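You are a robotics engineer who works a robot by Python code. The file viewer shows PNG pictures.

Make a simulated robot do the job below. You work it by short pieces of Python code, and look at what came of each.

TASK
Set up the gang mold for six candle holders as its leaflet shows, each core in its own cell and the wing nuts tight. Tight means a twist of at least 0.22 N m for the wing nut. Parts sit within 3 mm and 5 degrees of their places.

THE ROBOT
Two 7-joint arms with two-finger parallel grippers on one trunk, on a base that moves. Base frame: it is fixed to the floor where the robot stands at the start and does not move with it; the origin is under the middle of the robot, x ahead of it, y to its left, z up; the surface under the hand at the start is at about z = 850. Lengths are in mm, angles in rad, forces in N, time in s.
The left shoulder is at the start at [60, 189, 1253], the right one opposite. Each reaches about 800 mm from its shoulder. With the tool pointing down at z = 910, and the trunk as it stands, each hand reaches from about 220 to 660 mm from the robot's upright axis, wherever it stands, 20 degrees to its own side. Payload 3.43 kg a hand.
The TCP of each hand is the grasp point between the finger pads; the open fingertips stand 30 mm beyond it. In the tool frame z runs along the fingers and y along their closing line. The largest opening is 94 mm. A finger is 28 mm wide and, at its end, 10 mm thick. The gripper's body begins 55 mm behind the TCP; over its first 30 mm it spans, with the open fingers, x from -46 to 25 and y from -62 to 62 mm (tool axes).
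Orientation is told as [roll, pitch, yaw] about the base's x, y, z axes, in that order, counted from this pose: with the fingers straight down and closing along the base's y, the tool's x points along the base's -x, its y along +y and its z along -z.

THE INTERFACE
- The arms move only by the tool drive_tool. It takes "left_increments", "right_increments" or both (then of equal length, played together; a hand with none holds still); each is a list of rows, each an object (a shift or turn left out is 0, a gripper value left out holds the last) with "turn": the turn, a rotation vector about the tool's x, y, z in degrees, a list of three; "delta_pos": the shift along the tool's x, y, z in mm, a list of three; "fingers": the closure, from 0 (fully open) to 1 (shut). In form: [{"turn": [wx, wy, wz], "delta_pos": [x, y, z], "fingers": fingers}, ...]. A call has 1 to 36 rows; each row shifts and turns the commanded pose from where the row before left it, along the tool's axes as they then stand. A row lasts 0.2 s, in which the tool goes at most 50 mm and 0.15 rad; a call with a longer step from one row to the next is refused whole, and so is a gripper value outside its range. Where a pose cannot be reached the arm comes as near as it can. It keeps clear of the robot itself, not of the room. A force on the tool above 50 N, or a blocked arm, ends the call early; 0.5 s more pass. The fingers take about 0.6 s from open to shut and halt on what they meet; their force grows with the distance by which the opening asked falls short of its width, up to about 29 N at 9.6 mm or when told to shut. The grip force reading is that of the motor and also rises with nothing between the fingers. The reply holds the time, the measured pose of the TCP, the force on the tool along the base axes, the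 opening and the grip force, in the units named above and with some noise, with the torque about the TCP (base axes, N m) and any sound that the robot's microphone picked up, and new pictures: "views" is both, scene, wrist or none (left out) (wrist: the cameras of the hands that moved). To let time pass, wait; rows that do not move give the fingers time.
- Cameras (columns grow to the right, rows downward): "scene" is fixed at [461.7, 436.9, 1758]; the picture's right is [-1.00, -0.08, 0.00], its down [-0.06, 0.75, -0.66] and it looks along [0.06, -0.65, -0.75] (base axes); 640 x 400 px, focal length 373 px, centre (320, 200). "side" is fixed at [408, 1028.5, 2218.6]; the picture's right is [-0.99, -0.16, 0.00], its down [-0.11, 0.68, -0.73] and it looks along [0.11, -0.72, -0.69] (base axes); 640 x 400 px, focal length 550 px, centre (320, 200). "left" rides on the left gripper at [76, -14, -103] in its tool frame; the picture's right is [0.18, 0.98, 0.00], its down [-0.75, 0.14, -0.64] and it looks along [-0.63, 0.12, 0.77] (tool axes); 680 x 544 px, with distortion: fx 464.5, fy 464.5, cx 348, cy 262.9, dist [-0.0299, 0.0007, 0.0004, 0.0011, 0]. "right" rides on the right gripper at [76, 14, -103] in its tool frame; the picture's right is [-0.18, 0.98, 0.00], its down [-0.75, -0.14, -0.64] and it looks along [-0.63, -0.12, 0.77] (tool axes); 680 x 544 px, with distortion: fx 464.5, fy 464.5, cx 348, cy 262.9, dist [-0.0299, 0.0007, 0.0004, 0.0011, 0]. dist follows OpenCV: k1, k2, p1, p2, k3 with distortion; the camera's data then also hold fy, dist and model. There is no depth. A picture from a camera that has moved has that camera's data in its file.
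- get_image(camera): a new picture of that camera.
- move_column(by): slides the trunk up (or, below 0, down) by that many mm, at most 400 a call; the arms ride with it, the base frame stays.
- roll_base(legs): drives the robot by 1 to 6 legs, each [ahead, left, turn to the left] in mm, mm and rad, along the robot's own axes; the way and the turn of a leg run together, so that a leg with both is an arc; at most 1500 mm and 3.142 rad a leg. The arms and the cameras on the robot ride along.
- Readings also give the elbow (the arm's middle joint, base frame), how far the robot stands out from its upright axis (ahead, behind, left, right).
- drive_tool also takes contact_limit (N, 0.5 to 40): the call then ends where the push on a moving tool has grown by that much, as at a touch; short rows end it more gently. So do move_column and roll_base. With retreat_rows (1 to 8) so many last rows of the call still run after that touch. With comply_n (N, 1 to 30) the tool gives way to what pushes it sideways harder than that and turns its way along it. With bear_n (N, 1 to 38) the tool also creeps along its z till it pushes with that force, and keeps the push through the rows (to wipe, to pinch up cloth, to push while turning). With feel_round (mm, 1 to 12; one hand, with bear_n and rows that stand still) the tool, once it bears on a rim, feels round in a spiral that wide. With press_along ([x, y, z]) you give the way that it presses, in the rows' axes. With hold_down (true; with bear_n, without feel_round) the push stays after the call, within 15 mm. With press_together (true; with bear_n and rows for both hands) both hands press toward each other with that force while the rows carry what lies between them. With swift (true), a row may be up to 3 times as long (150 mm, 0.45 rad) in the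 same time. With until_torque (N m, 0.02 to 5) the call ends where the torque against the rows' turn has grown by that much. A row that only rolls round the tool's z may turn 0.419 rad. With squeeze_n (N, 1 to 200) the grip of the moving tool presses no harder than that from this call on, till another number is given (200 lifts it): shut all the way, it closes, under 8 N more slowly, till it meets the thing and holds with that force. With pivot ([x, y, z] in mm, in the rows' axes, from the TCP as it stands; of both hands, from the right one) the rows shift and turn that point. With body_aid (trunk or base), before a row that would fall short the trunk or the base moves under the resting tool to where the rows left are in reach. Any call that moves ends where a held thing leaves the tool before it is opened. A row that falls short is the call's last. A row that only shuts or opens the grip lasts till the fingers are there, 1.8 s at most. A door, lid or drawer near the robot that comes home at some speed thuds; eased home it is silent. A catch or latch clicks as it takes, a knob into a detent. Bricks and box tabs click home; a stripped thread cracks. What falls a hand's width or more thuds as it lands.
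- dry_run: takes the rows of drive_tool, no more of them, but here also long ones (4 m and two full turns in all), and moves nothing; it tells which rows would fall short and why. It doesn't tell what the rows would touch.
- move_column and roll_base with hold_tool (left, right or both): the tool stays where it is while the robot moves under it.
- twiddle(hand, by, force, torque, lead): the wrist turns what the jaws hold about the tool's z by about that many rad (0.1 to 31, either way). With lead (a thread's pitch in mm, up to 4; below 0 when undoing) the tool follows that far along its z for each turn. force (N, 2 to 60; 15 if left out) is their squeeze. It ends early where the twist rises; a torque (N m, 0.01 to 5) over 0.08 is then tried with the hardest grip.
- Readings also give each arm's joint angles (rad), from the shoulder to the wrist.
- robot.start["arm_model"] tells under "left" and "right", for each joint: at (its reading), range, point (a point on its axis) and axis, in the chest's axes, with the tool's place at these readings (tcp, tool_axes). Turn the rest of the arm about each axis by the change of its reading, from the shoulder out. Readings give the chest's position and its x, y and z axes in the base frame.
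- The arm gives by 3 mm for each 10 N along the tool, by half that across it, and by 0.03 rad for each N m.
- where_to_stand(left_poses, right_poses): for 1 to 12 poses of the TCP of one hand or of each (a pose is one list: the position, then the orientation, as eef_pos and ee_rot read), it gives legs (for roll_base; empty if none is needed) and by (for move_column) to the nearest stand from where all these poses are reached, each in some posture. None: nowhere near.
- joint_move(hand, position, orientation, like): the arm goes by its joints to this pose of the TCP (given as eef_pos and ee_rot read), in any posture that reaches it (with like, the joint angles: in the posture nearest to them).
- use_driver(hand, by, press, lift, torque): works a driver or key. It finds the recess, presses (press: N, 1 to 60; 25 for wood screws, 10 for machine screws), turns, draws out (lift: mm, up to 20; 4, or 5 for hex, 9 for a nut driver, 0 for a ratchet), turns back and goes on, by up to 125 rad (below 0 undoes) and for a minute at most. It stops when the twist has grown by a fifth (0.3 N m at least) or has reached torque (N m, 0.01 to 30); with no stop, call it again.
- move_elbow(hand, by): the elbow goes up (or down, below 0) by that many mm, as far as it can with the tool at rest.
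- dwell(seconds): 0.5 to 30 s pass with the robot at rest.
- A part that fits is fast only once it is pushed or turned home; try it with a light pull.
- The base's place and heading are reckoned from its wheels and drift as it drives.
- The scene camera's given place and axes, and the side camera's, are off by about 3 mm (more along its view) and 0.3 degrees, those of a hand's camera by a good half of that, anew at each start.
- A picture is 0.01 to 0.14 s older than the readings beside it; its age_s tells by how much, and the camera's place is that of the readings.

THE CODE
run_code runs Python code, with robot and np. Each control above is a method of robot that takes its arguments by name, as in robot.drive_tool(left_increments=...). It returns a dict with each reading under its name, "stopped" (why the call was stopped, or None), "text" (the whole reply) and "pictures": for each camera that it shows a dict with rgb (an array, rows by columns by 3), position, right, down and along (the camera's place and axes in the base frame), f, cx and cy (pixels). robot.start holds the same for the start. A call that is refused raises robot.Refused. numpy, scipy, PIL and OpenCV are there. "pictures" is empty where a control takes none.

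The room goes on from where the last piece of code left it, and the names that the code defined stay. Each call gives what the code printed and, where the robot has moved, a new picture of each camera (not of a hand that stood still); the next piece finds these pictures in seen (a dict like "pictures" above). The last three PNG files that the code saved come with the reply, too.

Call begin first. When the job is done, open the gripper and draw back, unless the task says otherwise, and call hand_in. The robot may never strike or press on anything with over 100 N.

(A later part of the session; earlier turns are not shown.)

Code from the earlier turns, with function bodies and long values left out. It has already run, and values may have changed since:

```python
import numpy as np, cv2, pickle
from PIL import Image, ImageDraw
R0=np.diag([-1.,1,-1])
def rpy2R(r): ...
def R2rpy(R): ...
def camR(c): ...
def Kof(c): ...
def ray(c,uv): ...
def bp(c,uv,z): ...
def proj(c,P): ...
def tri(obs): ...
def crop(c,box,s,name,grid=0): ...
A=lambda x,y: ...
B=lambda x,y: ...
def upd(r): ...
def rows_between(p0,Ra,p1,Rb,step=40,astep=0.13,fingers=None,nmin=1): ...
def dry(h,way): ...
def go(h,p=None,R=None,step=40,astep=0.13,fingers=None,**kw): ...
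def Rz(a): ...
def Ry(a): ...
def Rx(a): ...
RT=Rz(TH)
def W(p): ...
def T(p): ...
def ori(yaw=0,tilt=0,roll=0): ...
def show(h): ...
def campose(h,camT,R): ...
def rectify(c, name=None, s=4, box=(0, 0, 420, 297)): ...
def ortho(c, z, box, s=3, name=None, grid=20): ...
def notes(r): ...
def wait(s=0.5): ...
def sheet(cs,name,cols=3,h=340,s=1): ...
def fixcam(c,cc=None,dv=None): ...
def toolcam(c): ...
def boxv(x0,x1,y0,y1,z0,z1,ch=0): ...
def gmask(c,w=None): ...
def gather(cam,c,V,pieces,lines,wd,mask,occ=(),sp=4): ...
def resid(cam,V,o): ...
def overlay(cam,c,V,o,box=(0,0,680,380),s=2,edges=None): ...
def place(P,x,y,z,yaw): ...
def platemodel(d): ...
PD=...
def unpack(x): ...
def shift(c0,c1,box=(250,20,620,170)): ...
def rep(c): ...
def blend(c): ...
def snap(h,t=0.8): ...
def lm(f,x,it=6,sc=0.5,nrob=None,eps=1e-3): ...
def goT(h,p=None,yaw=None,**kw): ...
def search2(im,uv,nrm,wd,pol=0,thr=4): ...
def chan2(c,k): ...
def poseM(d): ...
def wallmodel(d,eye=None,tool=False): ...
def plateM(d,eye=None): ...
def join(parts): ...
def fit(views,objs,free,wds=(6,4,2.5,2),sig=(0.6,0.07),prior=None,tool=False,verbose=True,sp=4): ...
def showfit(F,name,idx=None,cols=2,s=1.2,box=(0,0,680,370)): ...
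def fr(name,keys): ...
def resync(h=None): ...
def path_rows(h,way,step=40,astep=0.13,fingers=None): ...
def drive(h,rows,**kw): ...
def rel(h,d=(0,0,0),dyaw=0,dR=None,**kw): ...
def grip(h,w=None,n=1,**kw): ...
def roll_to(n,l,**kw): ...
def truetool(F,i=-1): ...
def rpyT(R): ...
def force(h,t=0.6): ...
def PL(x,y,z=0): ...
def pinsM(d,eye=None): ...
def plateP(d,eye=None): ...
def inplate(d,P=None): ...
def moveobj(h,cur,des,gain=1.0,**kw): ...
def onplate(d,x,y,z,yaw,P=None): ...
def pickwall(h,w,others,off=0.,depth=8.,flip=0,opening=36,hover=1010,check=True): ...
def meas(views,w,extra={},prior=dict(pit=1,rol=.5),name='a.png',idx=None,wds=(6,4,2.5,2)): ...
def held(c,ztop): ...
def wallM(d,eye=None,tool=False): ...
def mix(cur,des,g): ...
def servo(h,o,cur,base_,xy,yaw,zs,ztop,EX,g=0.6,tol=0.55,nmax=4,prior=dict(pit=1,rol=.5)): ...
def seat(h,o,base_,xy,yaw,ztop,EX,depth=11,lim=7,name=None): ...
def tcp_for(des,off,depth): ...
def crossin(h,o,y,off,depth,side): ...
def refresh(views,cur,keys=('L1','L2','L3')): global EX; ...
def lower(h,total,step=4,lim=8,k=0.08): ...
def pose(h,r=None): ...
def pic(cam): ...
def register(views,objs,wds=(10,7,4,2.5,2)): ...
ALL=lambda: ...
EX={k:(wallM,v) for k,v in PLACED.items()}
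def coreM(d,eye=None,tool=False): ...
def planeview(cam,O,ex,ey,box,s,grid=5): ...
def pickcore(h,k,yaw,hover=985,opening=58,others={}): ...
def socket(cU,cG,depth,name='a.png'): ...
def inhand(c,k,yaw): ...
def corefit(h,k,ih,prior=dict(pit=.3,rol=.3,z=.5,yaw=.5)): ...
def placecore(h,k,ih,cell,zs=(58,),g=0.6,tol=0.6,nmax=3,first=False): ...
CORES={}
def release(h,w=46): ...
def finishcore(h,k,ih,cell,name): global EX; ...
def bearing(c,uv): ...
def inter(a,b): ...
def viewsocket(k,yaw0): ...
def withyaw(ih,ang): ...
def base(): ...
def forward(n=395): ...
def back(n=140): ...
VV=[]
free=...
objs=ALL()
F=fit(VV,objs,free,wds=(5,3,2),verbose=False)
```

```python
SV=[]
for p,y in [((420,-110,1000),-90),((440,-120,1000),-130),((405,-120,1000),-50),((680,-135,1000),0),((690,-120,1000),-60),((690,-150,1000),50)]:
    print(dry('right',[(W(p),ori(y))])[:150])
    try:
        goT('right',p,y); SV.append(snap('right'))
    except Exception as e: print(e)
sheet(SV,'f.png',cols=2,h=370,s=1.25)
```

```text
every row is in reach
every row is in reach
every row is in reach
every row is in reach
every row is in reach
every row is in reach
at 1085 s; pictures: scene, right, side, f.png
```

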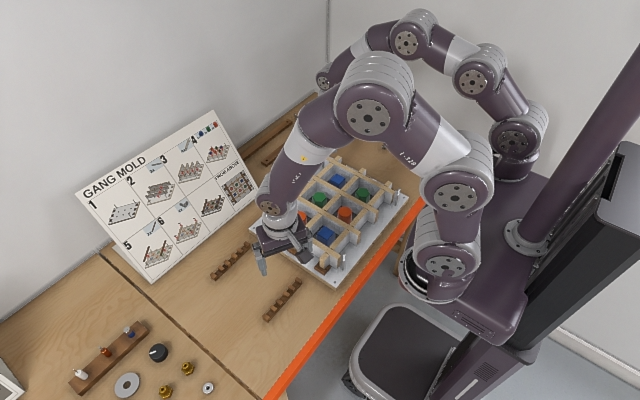

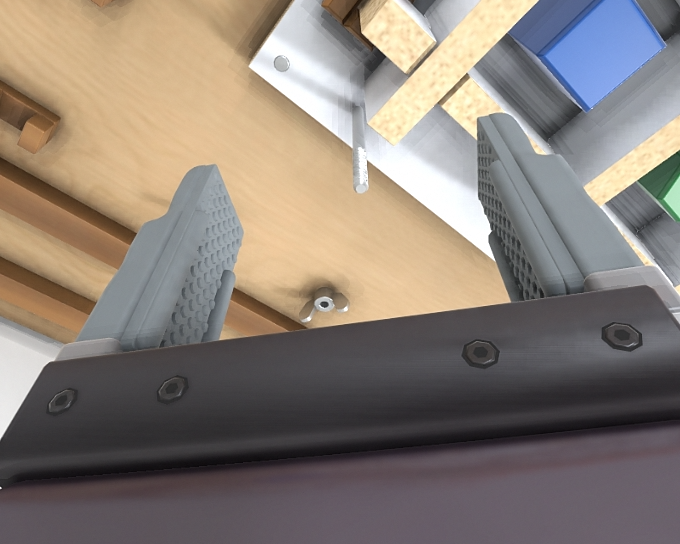

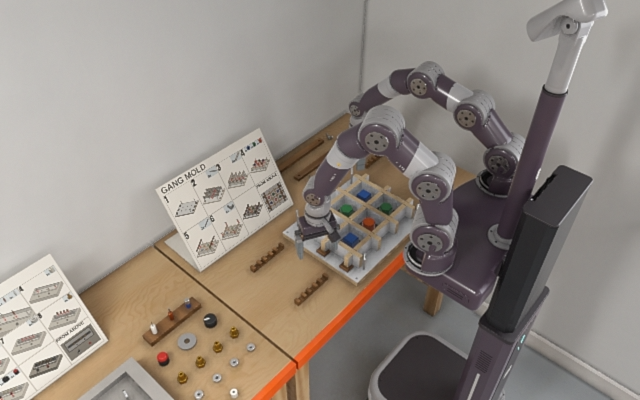

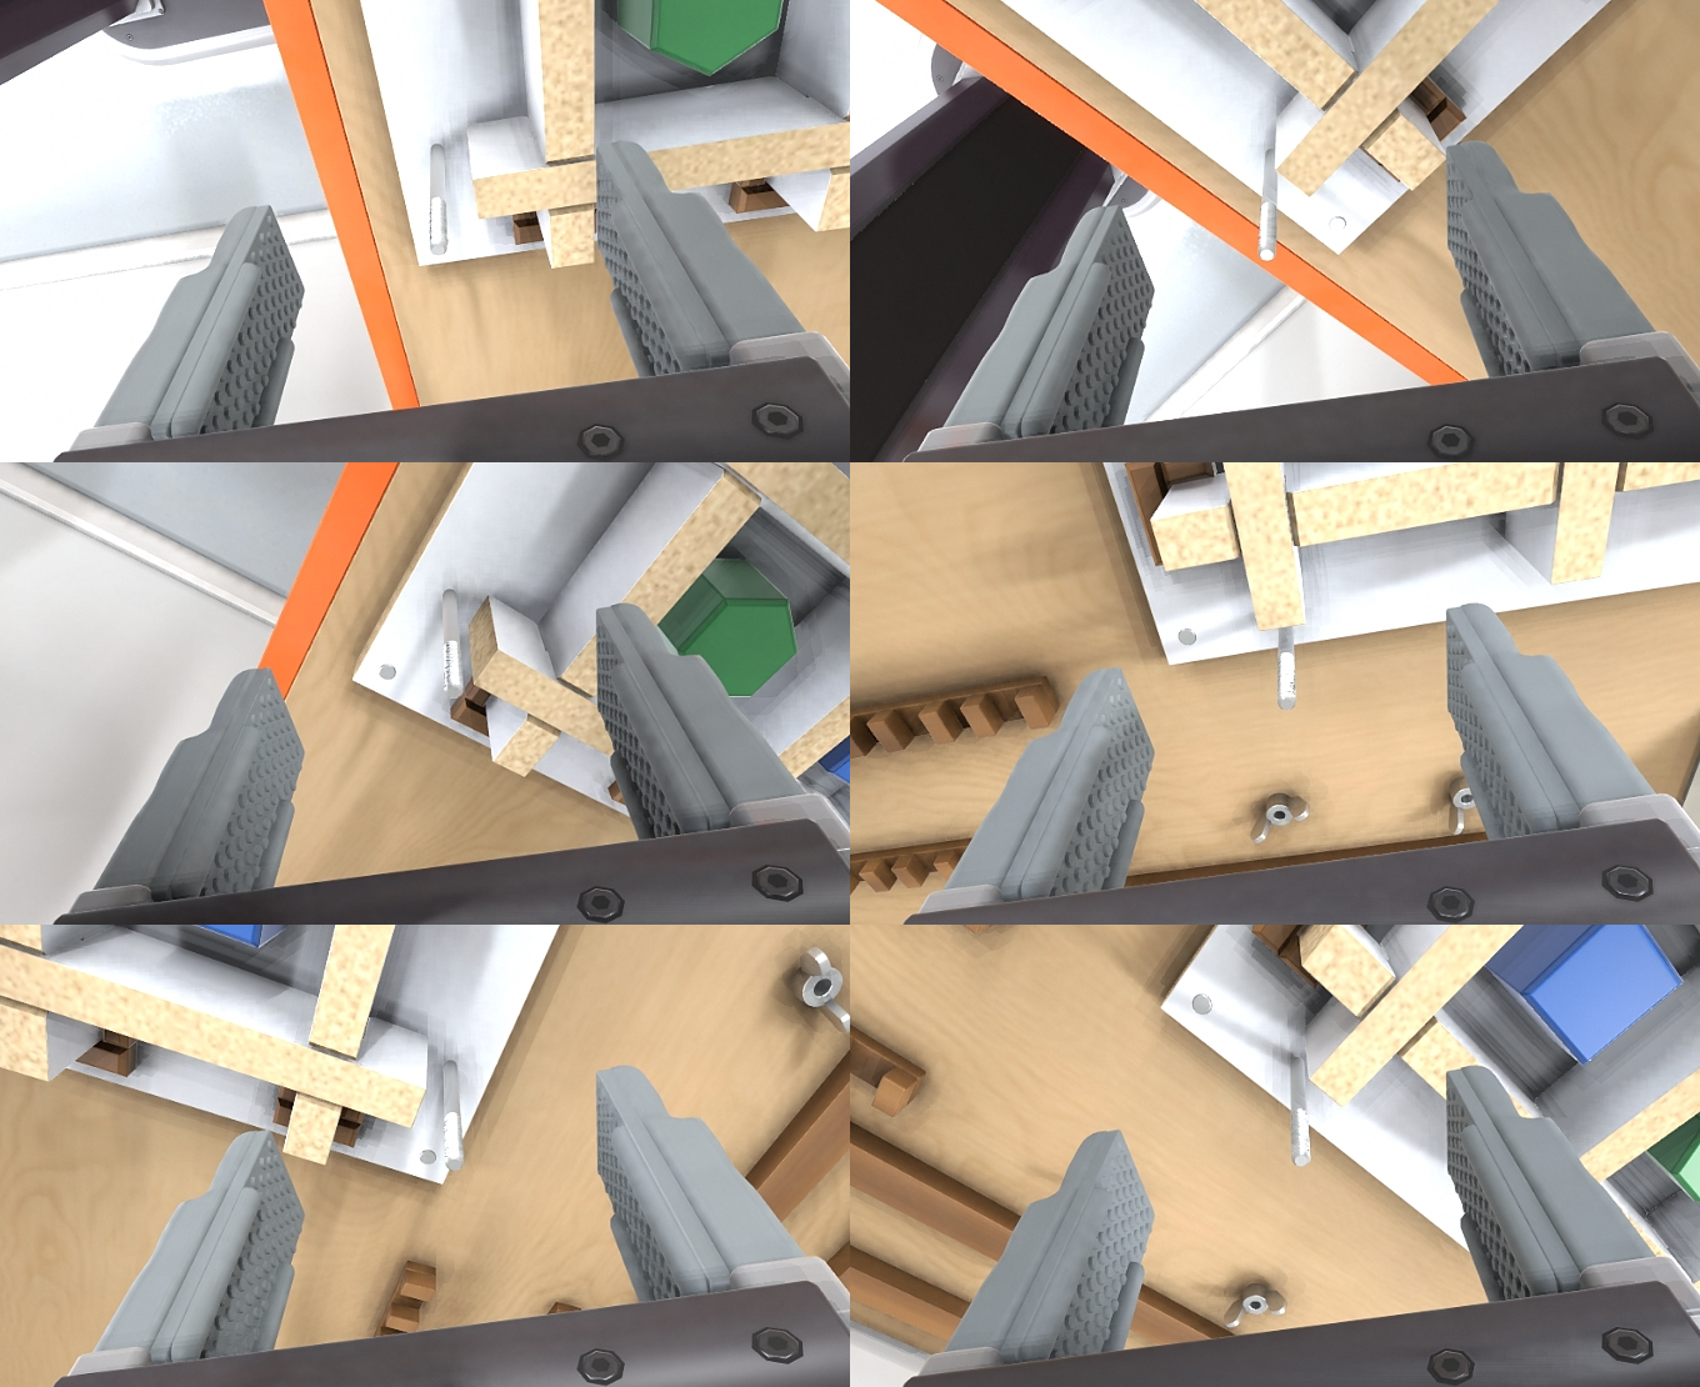

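```python
def studM(d,eye=None,tool=False):
    n=16; a=np.arange(n)*2*np.pi/n; V=[]
    for r,z in ((d['r'],d.get('z0',868.)),(d['r'],d['z']-d['c']),(d['r']-d['c'],d['z'])):
        V+=[[d['x']+r*np.cos(q),d['y']+r*np.sin(q),z] for q in a]
    return W(np.array(V)),[(list(range(len(V))),d.get('ch','C'),d.get('pol',0))],[]
import inspect
V0,pc0,ln0=plateP(PD)
print([ (len(p[0]),p[1]) for p in pc0], PD)
_plateP=plateP
def plateQ(d,eye=None):
    V,pc,ln=_plateP(d,eye)
    keep=[]
    for p in pc:
        P=T(V[p[0]])
        if p[1] is None and P[:,2].max()>940: continue
        keep.append(p)
    return V,keep,ln
def ALL2():
    o=ALL(); o['P']=(plateQ,o['P'][1]); return o
ST4={}
for nm,(sx,sy) in dict(NR=(-1,-1),FR=(1,-1),NL=(-1,1),FL=(1,1)).items():
    p=PL(141*sx,144*sy,0); ST4[nm]=dict(x=float(p[0]),y=float(p[1]),z=950.,r=3.,c=0.7)
F0=fit(SV,ALL2(),[],wds=(5,3,2),verbose=2)
ims=[]
for c,cm,nm in zip(SV,F0['cams'],['NR']*3+['FR']*3):
    d=ST4[nm]; P=np.array([d['x'],d['y'],0]); e=T(cm['position'])-P; e[2]=0; e/=np.linalg.norm(e); ex=np.cross([0,0,1],e)
    u=proj(cm,W(P+[0,0,935])); 
    box=(int(u[0])-30,int(u[1])-65,int(u[0])+30,int(u[1])+45)
    I=crop(c,box,5,None); dr=ImageDraw.Draw(I)
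    for z in (868,918,933,950):
        q=proj(cm,W(P+[0,0,z])); x,y=(q[0]-box[0]+.5)*5,(q[1]-box[1]+.5)*5; dr.ellipse([x-2,y-2,x+2,y+2],fill=(255,0,0))
    ims.append(I)
sheet(ims,'f.png',cols=6)
```

```text
[(12, 'nRB'), (12, 'nRB'), (12, 'nRB'), (12, 'nRB'), (12, 'nRB'), (12, 'nRB'), (12, 'nRB'), (12, 'nRB'), (12, 'nRB'), (12, 'nRB'), (12, 'nRB'), (12, 'nRB'), (12, 'nRB'), (12, 'nRB'), (12, 'nRB'), (12, 'nRB'), (12, 'nRB'), (12, 'nRB'), (8, None), (8, None), (8, None), (8, None), (12, 'L'), (12, 'L'), (12, 'L'), (12, 'L'), (12, 'L'), (12, 'L')] {'x': np.float64(559.4782406907407), 'y': np.float64(9.309553420061487), 'z': np.float64(868.021927096667), 'yaw': np.float64(-1.105395038083753), 'a': 160.0, 'b': 200.0, 'pitch': 96.1, 'gap': np.float64(17.690309722649882), 'end': np.float64(178.23117602270267), 't': np.float64(8.618087216266334), 't2': np.float64(11.492006349846276), 'h': np.float64(11.290600483533044), 'len': np.float64(17.57009659606797), 'sx': 142.0, 'sy': 145.5, 'pw': 10.131708645042401, 'ph': 11.32095138706751}
N 1853 med 0.22 
[[-1.38 -1.38  0.55  0.04 -0.01 -0.03]
 [-1.11 -0.51  0.67  0.14  0.14 -0.06]
 [-0.2  -1.15 -0.04  0.08 -0.04  0.  ]
 [-0.08 -1.21 -0.02 -0.04  0.17 -0.08]
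 [ 0.08 -2.09 -0.66 -0.15  0.12  0.01]
 [ 0.07 -0.9  -1.31 -0.03  0.06 -0.08]]
at 1085 s; pictures: f.png
```

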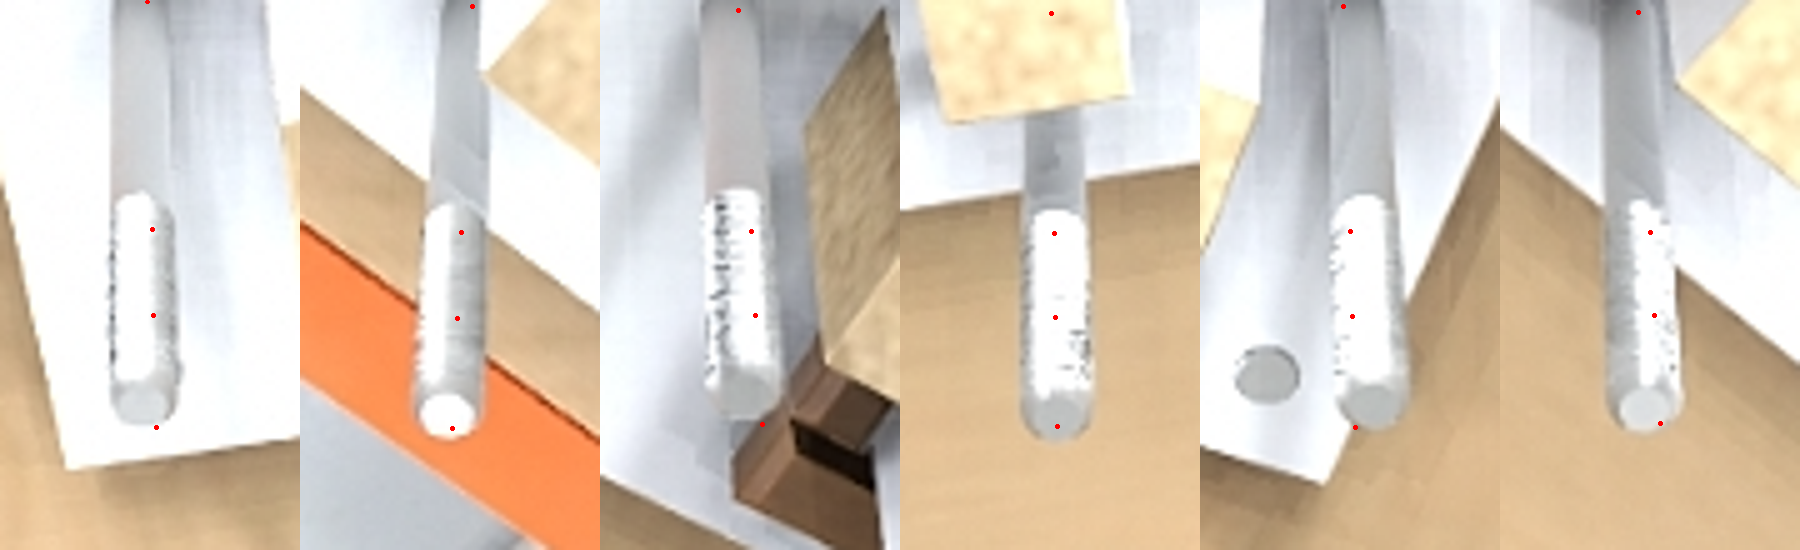

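```python
pts=[(144,404),(146,413),(146,398),(158,413),(171,403),(143,408)]
obs=[]
for c,cm,nm,pt in zip(SV,F0['cams'],['NR']*3+['FR']*3,pts):
    d=ST4[nm]; P=np.array([d['x'],d['y'],0]); u=proj(cm,W(P+[0,0,935])); box=(int(u[0])-30,int(u[1])-65)
    obs.append((cm,np.array(pt)/5-.5+box))
for nm,o in (('NR',obs[:3]),('FR',obs[3:])):
    p,e=tri(o); p=T(p); print(nm,p,e,inplate(dict(x=p[0],y=p[1],z=p[2],yaw=0,pit=0,rol=0))[:3])
    ST4[nm].update(x=float(p[0]),y=float(p[1]),z=float(p[2]),c=1.0,z0=915.)
o=ALL2(); o['NR']=(studM,ST4['NR']); o['FR']=(studM,ST4['FR'])
F=fit(SV,o,fr('NR','x y')+fr('FR','x y')+[(('NR','FR'),'z'),(('NR','FR'),'r')],wds=(4,2.5,2),sp=3)
for nm in ('NR','FR'): print(inplate(dict(F['D'][nm],yaw=0,pit=0,rol=0))[:3])
```

```text
NR [ 414.7  -132.13  946.3 ] [array([-0.2,  0.4]), array([0.2, 0. ]), array([ 0.4, -0.5])] [-142.02 -144.21   78.28]
FR [ 699.19 -137.55  945.6 ] [array([0.1, 0.1]), array([0.3, 0.2]), array([ 0.3, -0.4])] [ 142.52 -144.13   77.57]
N 2746 med 0.24 NR.x=415.00(0.08) NR.y=-132.04(0.11) FR.x=699.26(0.09) FR.y=-137.27(0.09) NR.z=946.21(0.25) NR.r=2.73(0.04)
[-141.72 -144.11   78.19]
[ 142.59 -143.86   78.19]
at 1085 s; pictures: none, as the robot has not moved
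```

```python
for nm,(sx,sy) in dict(NR=(-1,-1),FR=(1,-1),NL=(-1,1),FL=(1,1)).items():
    p=PL(142.1*sx,144.05*sy,0); ST4[nm].update(x=float(p[0]),y=float(p[1]),z=946.1,r=2.8,c=1.0,z0=915.)
print(ST4)
am=robot.start['arm_model']['right']; print(am.keys() if isinstance(am,dict) else am)
print(str(am)[:1800])
goT('right',(690,-150,1045),0)
forward(395)
show('right'); show('left')
```

```text
{'NR': {'x': 414.6257325122974, 'y': -131.9723044896292, 'z': 946.1, 'r': 2.8, 'c': 1.0, 'z0': 915.0}, 'FR': {'x': 698.77284290239, 'y': -137.45497327047894, 'z': 946.1, 'r': 2.8, 'c': 1.0, 'z0': 915.0}, 'NL': {'x': 420.1836384790913, 'y': 156.07408011060193, 'z': 946.1, 'r': 2.8, 'c': 1.0, 'z0': 915.0}, 'FL': {'x': 704.3307488691839, 'y': 150.5914113297522, 'z': 946.1, 'r': 2.8, 'c': 1.0, 'z0': 915.0}}
dict_keys(['at', 'range', 'point', 'axis', 'slides', 'tcp', 'tool_axes'])
{'at': [1.04999, 0.33214, 0.33598, 1.88042, -0.00017, 0.59324, -1.04999], 'range': [[-2.25147, 2.25147], [-0.31416, 2.70526], [-0.45379, 1.65806], [0.03491, 2.56563], [-2.86234, 2.86234], [-2.00713, 0.95993], [-3.00197, 3.00197]], 'point': [[59.1, -187.5, -99.3], [59.1, -187.4, 0.7], [84.7, -232.2, 150.8], [147.1, -341.0, 254.1], [185.5, -407.9, 201.9], [236.8, -497.3, 49.5], [236.9, -497.4, -20.5]], 'axis': [[0.0008, -0.0011, -1.0], [0.8674, 0.4976, 0.0001], [0.8674, 0.4976, 0.0001], [0.8674, 0.4976, 0.0001], [0.2788, -0.4858, -0.8284], [0.8673, 0.4977, 0.0], [0.0007, -0.0012, -1.0]], 'slides': [False, False, False, False, False, False, False], 'tcp': [237.0, -497.5, -155.5], 'tool_axes': [[-1.0, -0.0001, -0.0007], [-0.0001, 1.0, -0.0012], [0.0007, -0.0012, -1.0]]}
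base [392.43   2.83  -0.91] None
register: med 0.21 N 904 yaw -0.18 shift [ 4.3  -3.78 -1.33] scatter [0.35 0.63 0.66]
[394.94   0.58  -1.04]
right T [ 737.6  -154.64 1046.4 ] rpyT [   0.11    0.11 -100.11] F [0.07 0.27 0.3 ] tq [0.   0.04 0.03] w 80.3 g 0.1 q [-0.14  0.2   0.54  2.08  0.    0.32  1.87]
left T [ 716.32  279.77 1048.4 ] rpyT [ -0.    -0.23 -60.17] F [ 0.15  0.33 -0.7 ] tq [0.   0.01 0.01] w 93.9 g 0.2 q [ 0.37  0.14  0.59  2.09  0.01  0.32 -1.42]
at 1098 s; pictures: scene, right, left, side
```

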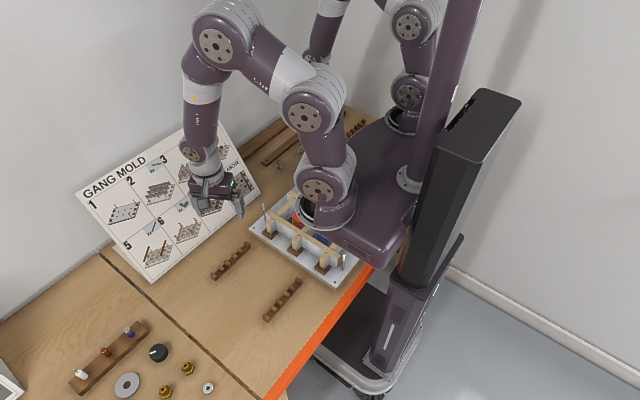

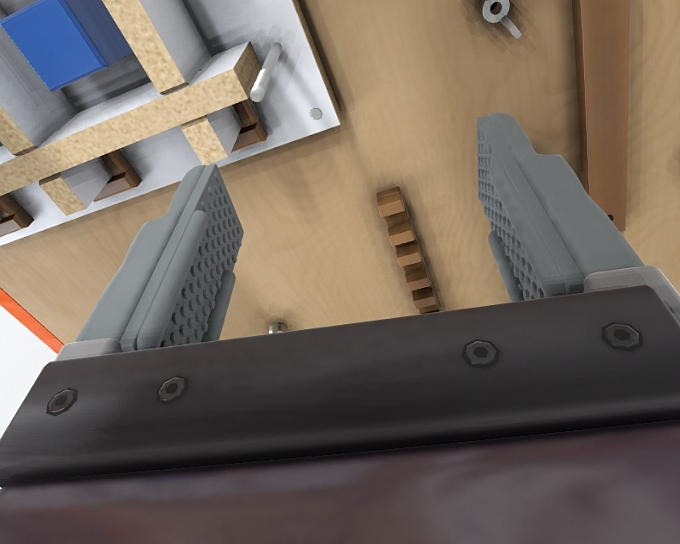

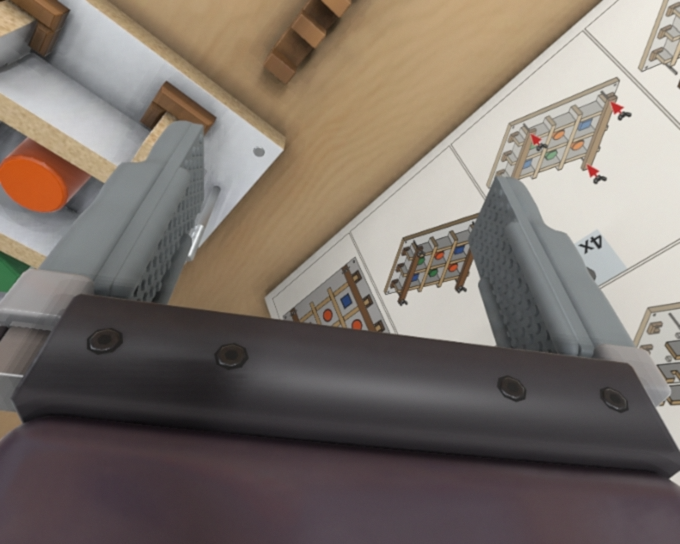

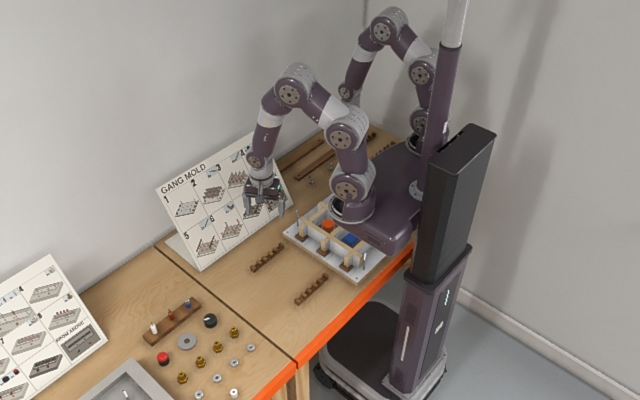

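```python
BV=[]
goT('right',(850,-150,1000),0)
for p,y in [((850,-50,950),0),((870,-50,930),60),((860,-170,930),0),((876,-192,930),90),((860,-320,940),0),((880,-300,930),-70)]:
    t=dry('right',[(W(p),ori(y))])
    if not t.startswith('every'): print(p,y,t[:200]); continue
    goT('right',p,y); BV.append(snap('right'))
sheet(BV,'f.png',cols=2,h=370,s=1.25)
```

```text
at 1121 s; pictures: scene, right, side, f.png
```

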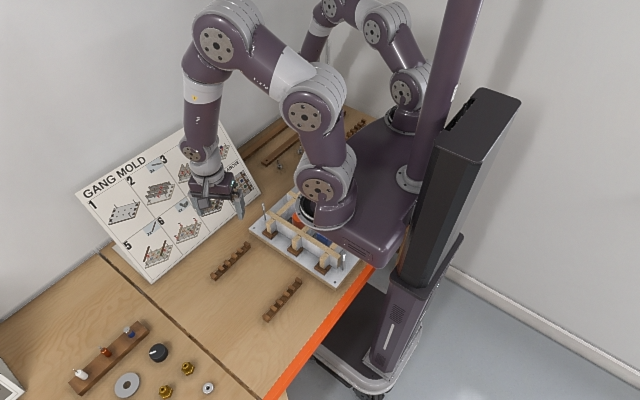

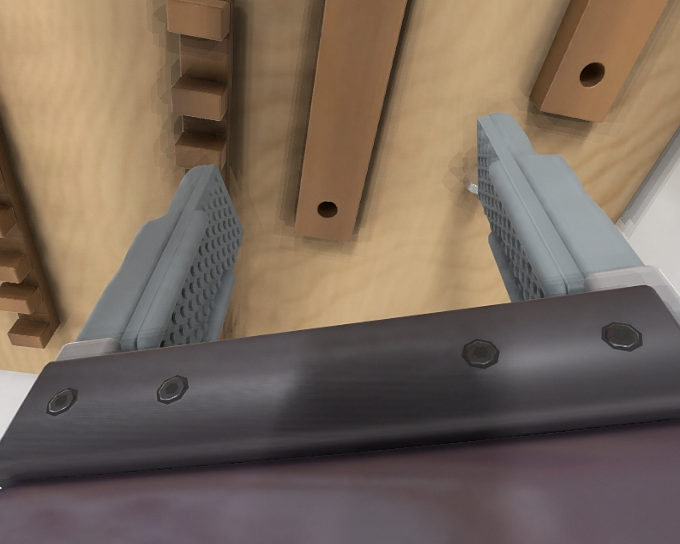

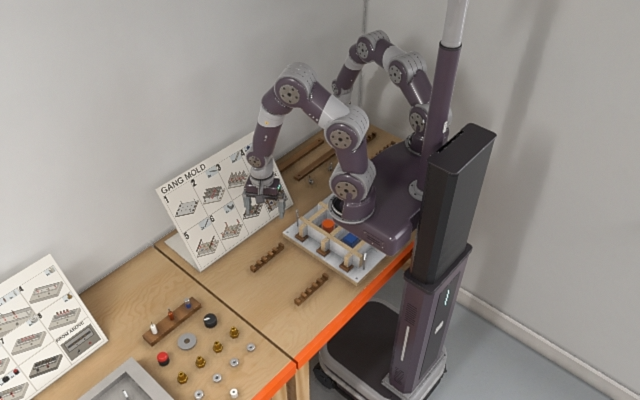

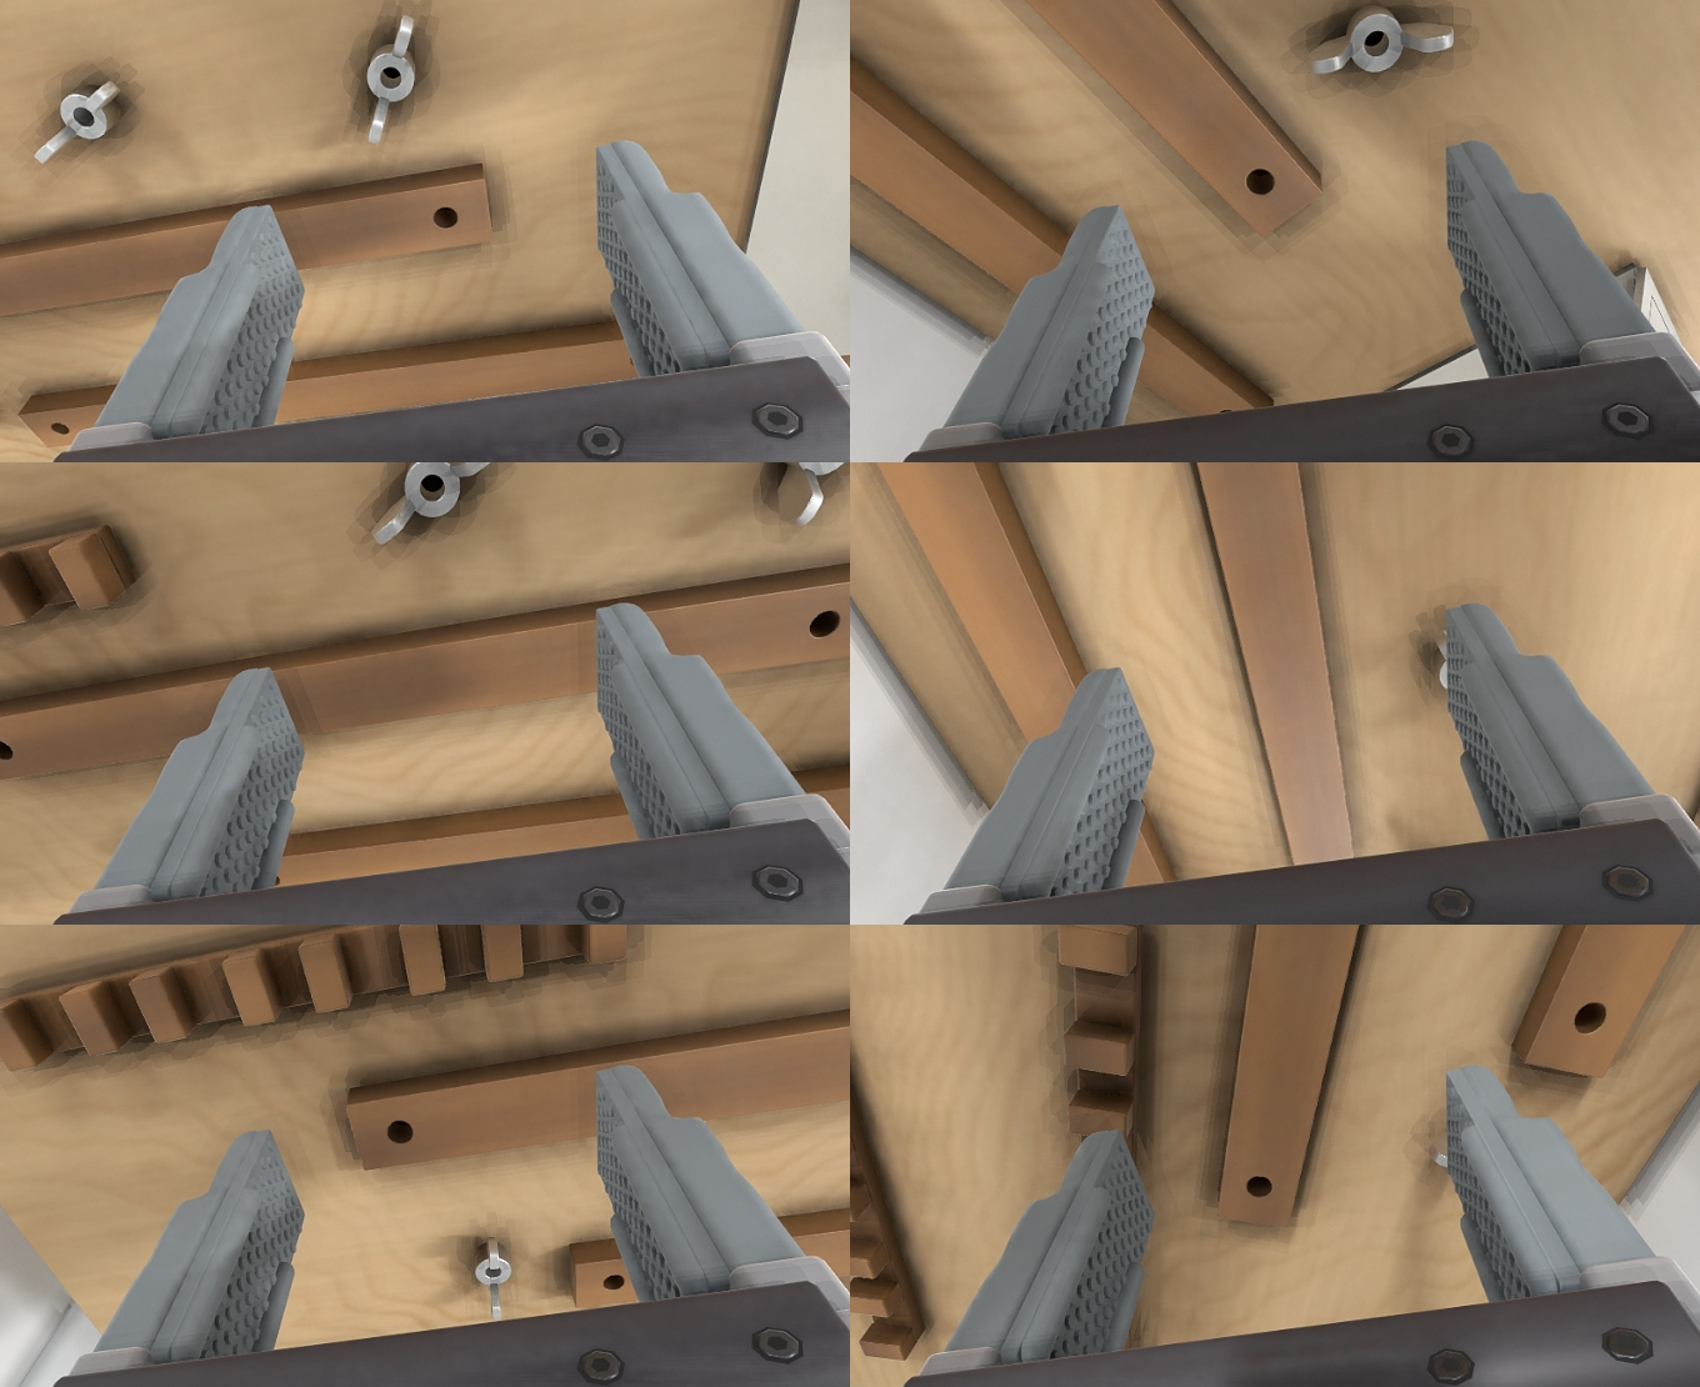

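```python
def barM(d,eye=None,tool=False):
    M,t=poseM(d)
    if not tool: M=RT@M; t=W(t)
    else: M=R0@M; t=R0@t
    e=np.array([0,1e3,1e3]) if eye is None else M.T@(eye-t)
    L=d['L']/2; h=d['w']/2; H=d['H']; V=[]; ln=[]
    def v(*p): V.append(p); return len(V)-1
    for s in (1,-1):
        i,j,k=v(-L+2,s*h,0),v(L-2,s*h,0),v(0,0,0)
        face=s*e[1]>h+15
        if e[2]>0:
            if face: ln.append((i,j,k,'L',-1,(0,)))
            elif s*e[1]<h: ln.append((i,j,k,'C',0,(0,)))
        i,j,k=v(-L+2,s*h,-H),v(L-2,s*h,-H),v(0,s*h,0)
        if face and d.get('bot',1): ln.append((i,j,k,'C',0,(0,)))
        i,j,k=v(s*L,-h+2,0),v(s*L,h-2,0),v(0,0,0)
        if s*e[0]<L or s*e[0]>L+15: ln.append((i,j,k,'C',0,(0,)))
        n=12; a=np.arange(n)*2*np.pi/n; r=d['hr']/np.cos(np.pi/n)
        k=v(s*d['hp']/2,0,0); idx=[v(s*d['hp']/2+r*np.cos(q),r*np.sin(q),0) for q in a]
        if d.get('holes',1):
            for m in range(n): ln.append((idx[m],idx[(m+1)%n],k,'R',1,(0,)))
    i0=len(V); V+=[tuple(p) for p in boxv(-L,L,-h,h,-H,0)]
    return np.array(V)@M.T+t,[(list(range(i0,i0+8)),None,0)],ln
cm=[fixcam(c) for c in BV]
A=tri([(cm[0],(445/1.25,217/1.25)),(cm[1],((1260-850)/1.25,181/1.25)),(cm[2],(824/1.25,(623-462.5)/1.25))]); B=tri([(cm[4],(400/1.25,(1131-925)/1.25)),(cm[5],((1259-850)/1.25,(1186-925)/1.25))])
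C=tri([(cm[4],(614/1.25,(1281-925)/1.25)),(cm[5],((1590-850)/1.25,(1017-925)/1.25)),(cm[0],(60/1.25,428/1.25))])
print(T(A[0]),A[1],T(B[0]),B[1],T(C[0]),C[1])
a,b=T(A[0]),T(B[0]); yaw=float(np.degrees(np.arctan2(*(a-b)[1::-1])))
B1=dict(x=float((a+b)[0]/2),y=float((a+b)[1]/2),z=863.,yaw=yaw,pit=0.,rol=0.,L=313.,w=26.,H=14.,hp=float(np.linalg.norm(a-b)),hr=4.)
c_=T(C[0]); B2=dict(B1,x=float(c_[0]+142*np.cos(np.radians(yaw))),y=float(c_[1]+142*np.sin(np.radians(yaw))))
bb=('B1','B2')
F=fit(BV,{'B1':(barM,B1),'B2':(barM,B2)},fr('B1','x y yaw')+fr('B2','x y yaw')+[(bb,k) for k in 'z L w H hp hr'.split()],wds=(8,6,4,2.5,2),sp=3,verbose=2)
showfit(F,'f.png',cols=2,s=1.25)
```

```text
[879.69 -52.45 864.14] [array([-0.4, -1.8]), array([-0.5,  0.4]), array([0.4, 1.5])] [ 875.29 -335.57  860.94] [array([ 0.1, -0.3]), array([0.2, 0.3])] [ 959.27 -262.29  864.15] [array([1.3, 1.2]), array([-1.8,  2.4]), array([ 0.8, -1. ])]
N 2033 med 0.12 B1.x=877.56(0.45) B1.y=-193.62(0.41) B1.yaw=88.96(0.05) B2.x=962.52(0.76) B2.y=-121.28(0.49) B2.yaw=88.90(0.06) B1.z=863.68(0.86) B1.L=315.08(1.22) B1.w=25.73(0.12) B1.H=13.27(0.09) B1.hp=283.25(1.10) B1.hr=4.31(0.06)
[[-0.56  0.35 -0.47 -0.03  0.02  0.06]
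 [ 0.23  0.18  0.28  0.02 -0.04 -0.05]
 [ 0.58  0.23  0.09  0.02  0.02  0.02]
 [-0.95  0.02  0.24 -0.01  0.   -0.07]
 [ 0.76  0.29 -0.27 -0.02 -0.    0.03]
 [-0.07 -1.07  0.13 -0.01 -0.04 -0.01]]
at 1121 s; pictures: f.png
```

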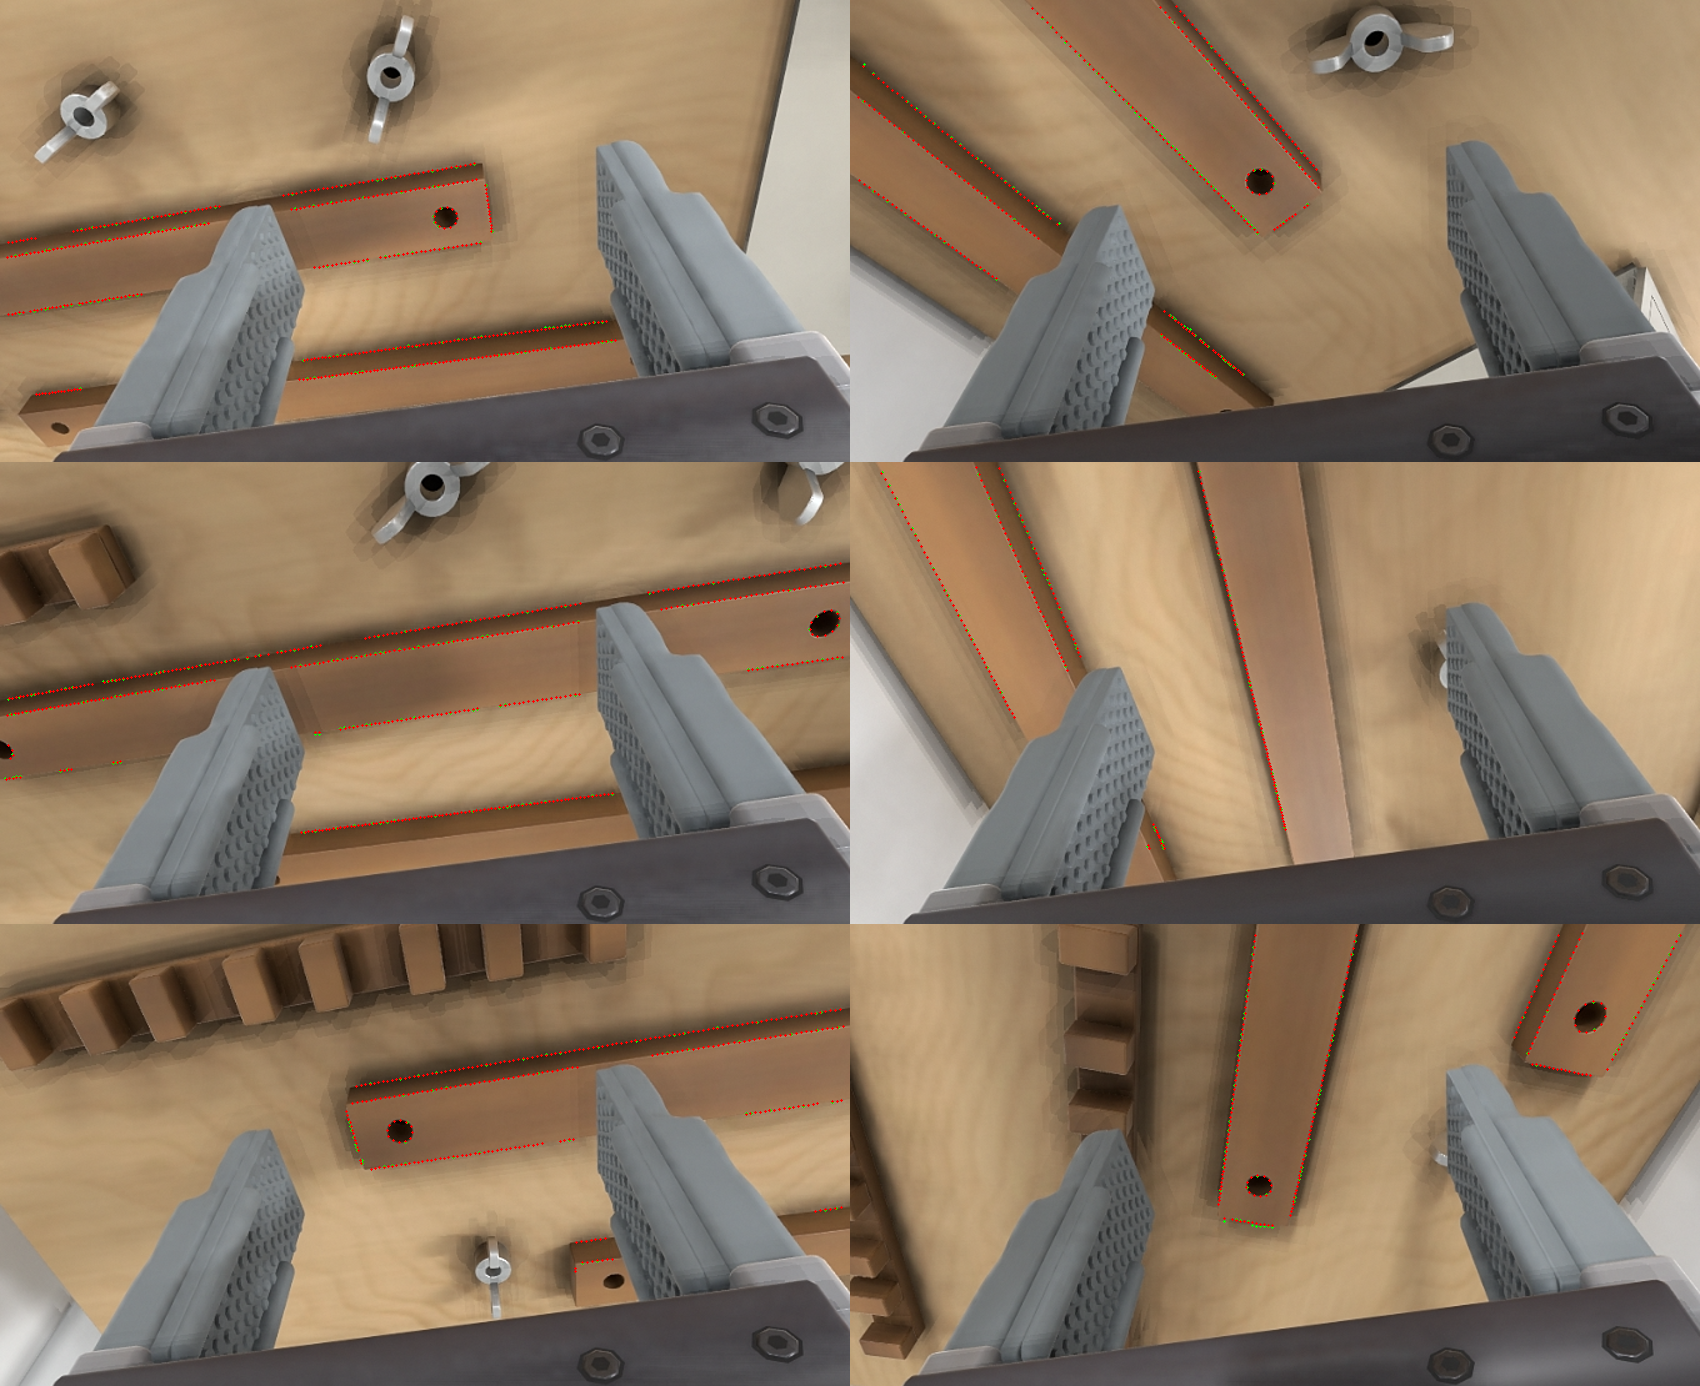

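```python
for k in 'L w H hp hr z'.split(): pass
dims=dict(L=316.,w=25.9,H=13.8,hp=284.2,hr=4.35,z=863.1)
F=fit(BV,{'B1':(barM,dict(F['D']['B1'],**dims)),'B2':(barM,dict(F['D']['B2'],**dims))},fr('B1','x y yaw')+fr('B2','x y yaw'),wds=(3,2),sp=3)
B1=F['D']['B1']; B2=F['D']['B2']
h='right'
goT(h,(B1['x'],B1['y'],930),B1['yaw']-180); grip(h,46,squeeze_n=200)
goT(h,(B1['x'],B1['y'],900))
c=snap(h); F=fit([c],{'B1':(barM,B1),'B2':(barM,B2)},[],wds=(5,3,2),sp=3,verbose=2); p,R=truetool(F); print(p,rpyT(R)); show(h)
showfit(F,'f.png',cols=1,s=1.5)
```

```text
N 2038 med 0.17 B1.x=878.07(0.36) B1.y=-193.63(0.40) B1.yaw=88.96(0.05) B2.x=963.83(0.38) B2.y=-120.96(0.44) B2.yaw=88.88(0.06)
N 225 med 0.19 
[[ 0.9  -0.01  0.22  0.02 -0.04  0.  ]]
[ 878.63 -195.2   899.1 ] [ -0.09  -0.31 -91.2 ]
right T [ 878.09 -195.2   898.9 ] rpyT [ -0.11  -0.4  -91.23] F [-0.59 -0.95 -0.4 ] tq [ 0.01 -0.    0.04] w 46.1 g 0.1 q [-0.01  0.9   0.5   1.35 -0.01  0.4   1.59]
at 1125 s; pictures: scene, right, side, f.png
```

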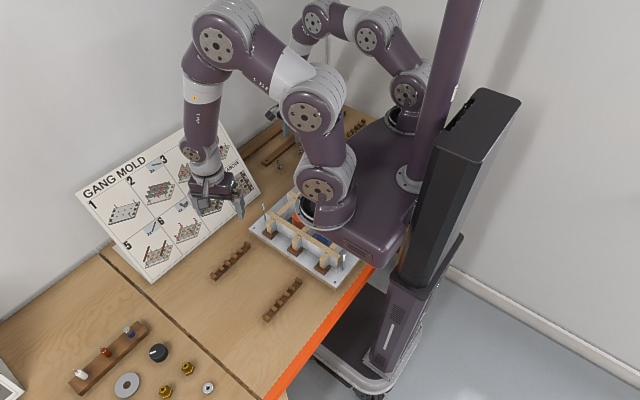

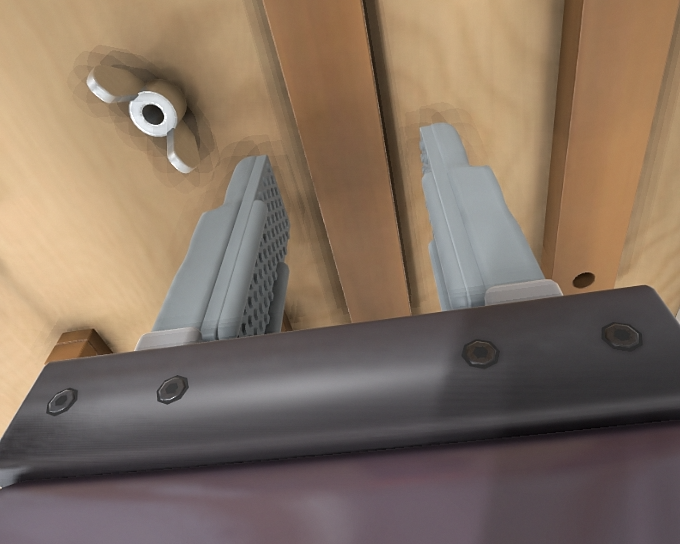

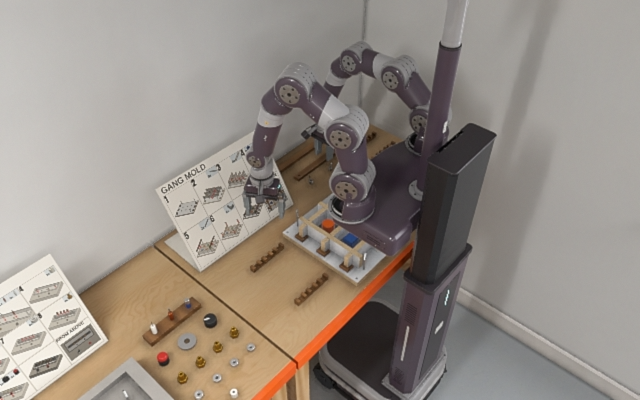

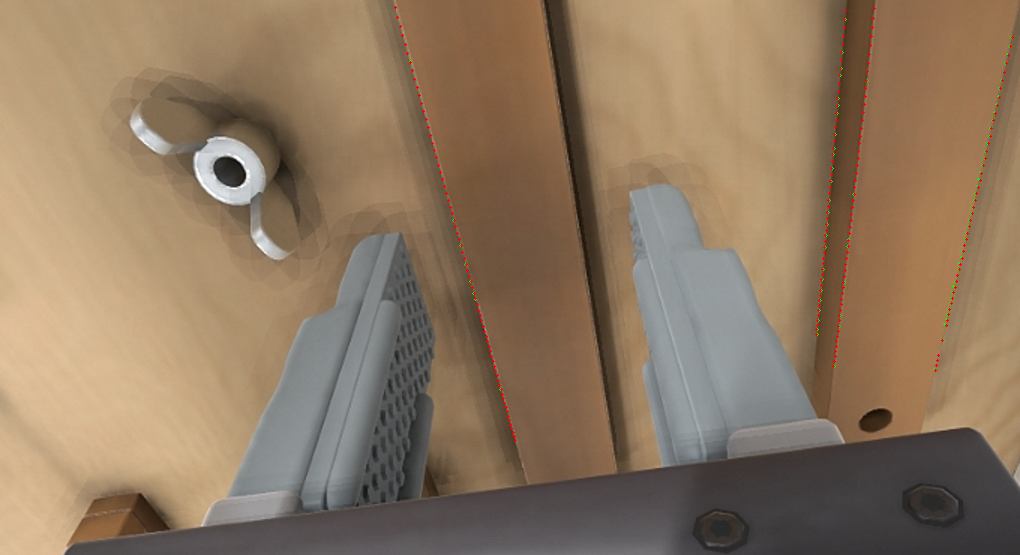

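```python
NV=[c]
rel(h,(-0.5,1.5,-15.8),step=6,contact_limit=6); show(h)
c1=snap(h); NV.append(c1)
grip(h,None); c2=snap(h); show(h)
pg=0.5*(T(c1['tcp'])+T(c2['tcp'])); print(pg, (Rz(-(B1['yaw']-180))@(np.array([B1['x'],B1['y'],B1['z']])-pg)))
rel(h,(0,0,20),step=8); print(force(h)); c3=snap(h); show(h)
sheet([c1,c2,c3],'f.png',cols=2,h=370,s=1.25)
```

```text
right T [ 878.38 -192.94  882.7 ] rpyT [ -0.23  -0.4  -91.23] F [0.22 0.6  0.  ] tq [-0.02  0.01 -0.02] w 46.1 g 0.1 q [-0.01  0.94  0.5   1.32 -0.01  0.38  1.6 ]
right T [ 877.56 -192.73  884.  ] rpyT [  0.    -0.23 -91.05] F [-1.06 -0.18  2.2 ] tq [-0.08  0.06  0.  ] w 25.4 g 29.2 q [-0.01  0.94  0.5   1.32 -0.01  0.38  1.59]
[ 876.87 -192.65  883.48] [  0.96   1.21 -20.38]
(array([-0.92, -0.8 , -0.9 ]), array([ 0.  , -0.02, -0.02]))
right T [ 877.64 -192.68  905.8 ] rpyT [  0.23  -0.11 -91.23] F [ 0.16 -0.26 -1.4 ] tq [-0.02 -0.01  0.01] w 25.3 g 28.5 q [-0.01  0.88  0.5   1.36 -0.01  0.4   1.59]
at 1131 s; pictures: scene, right, side, f.png
```

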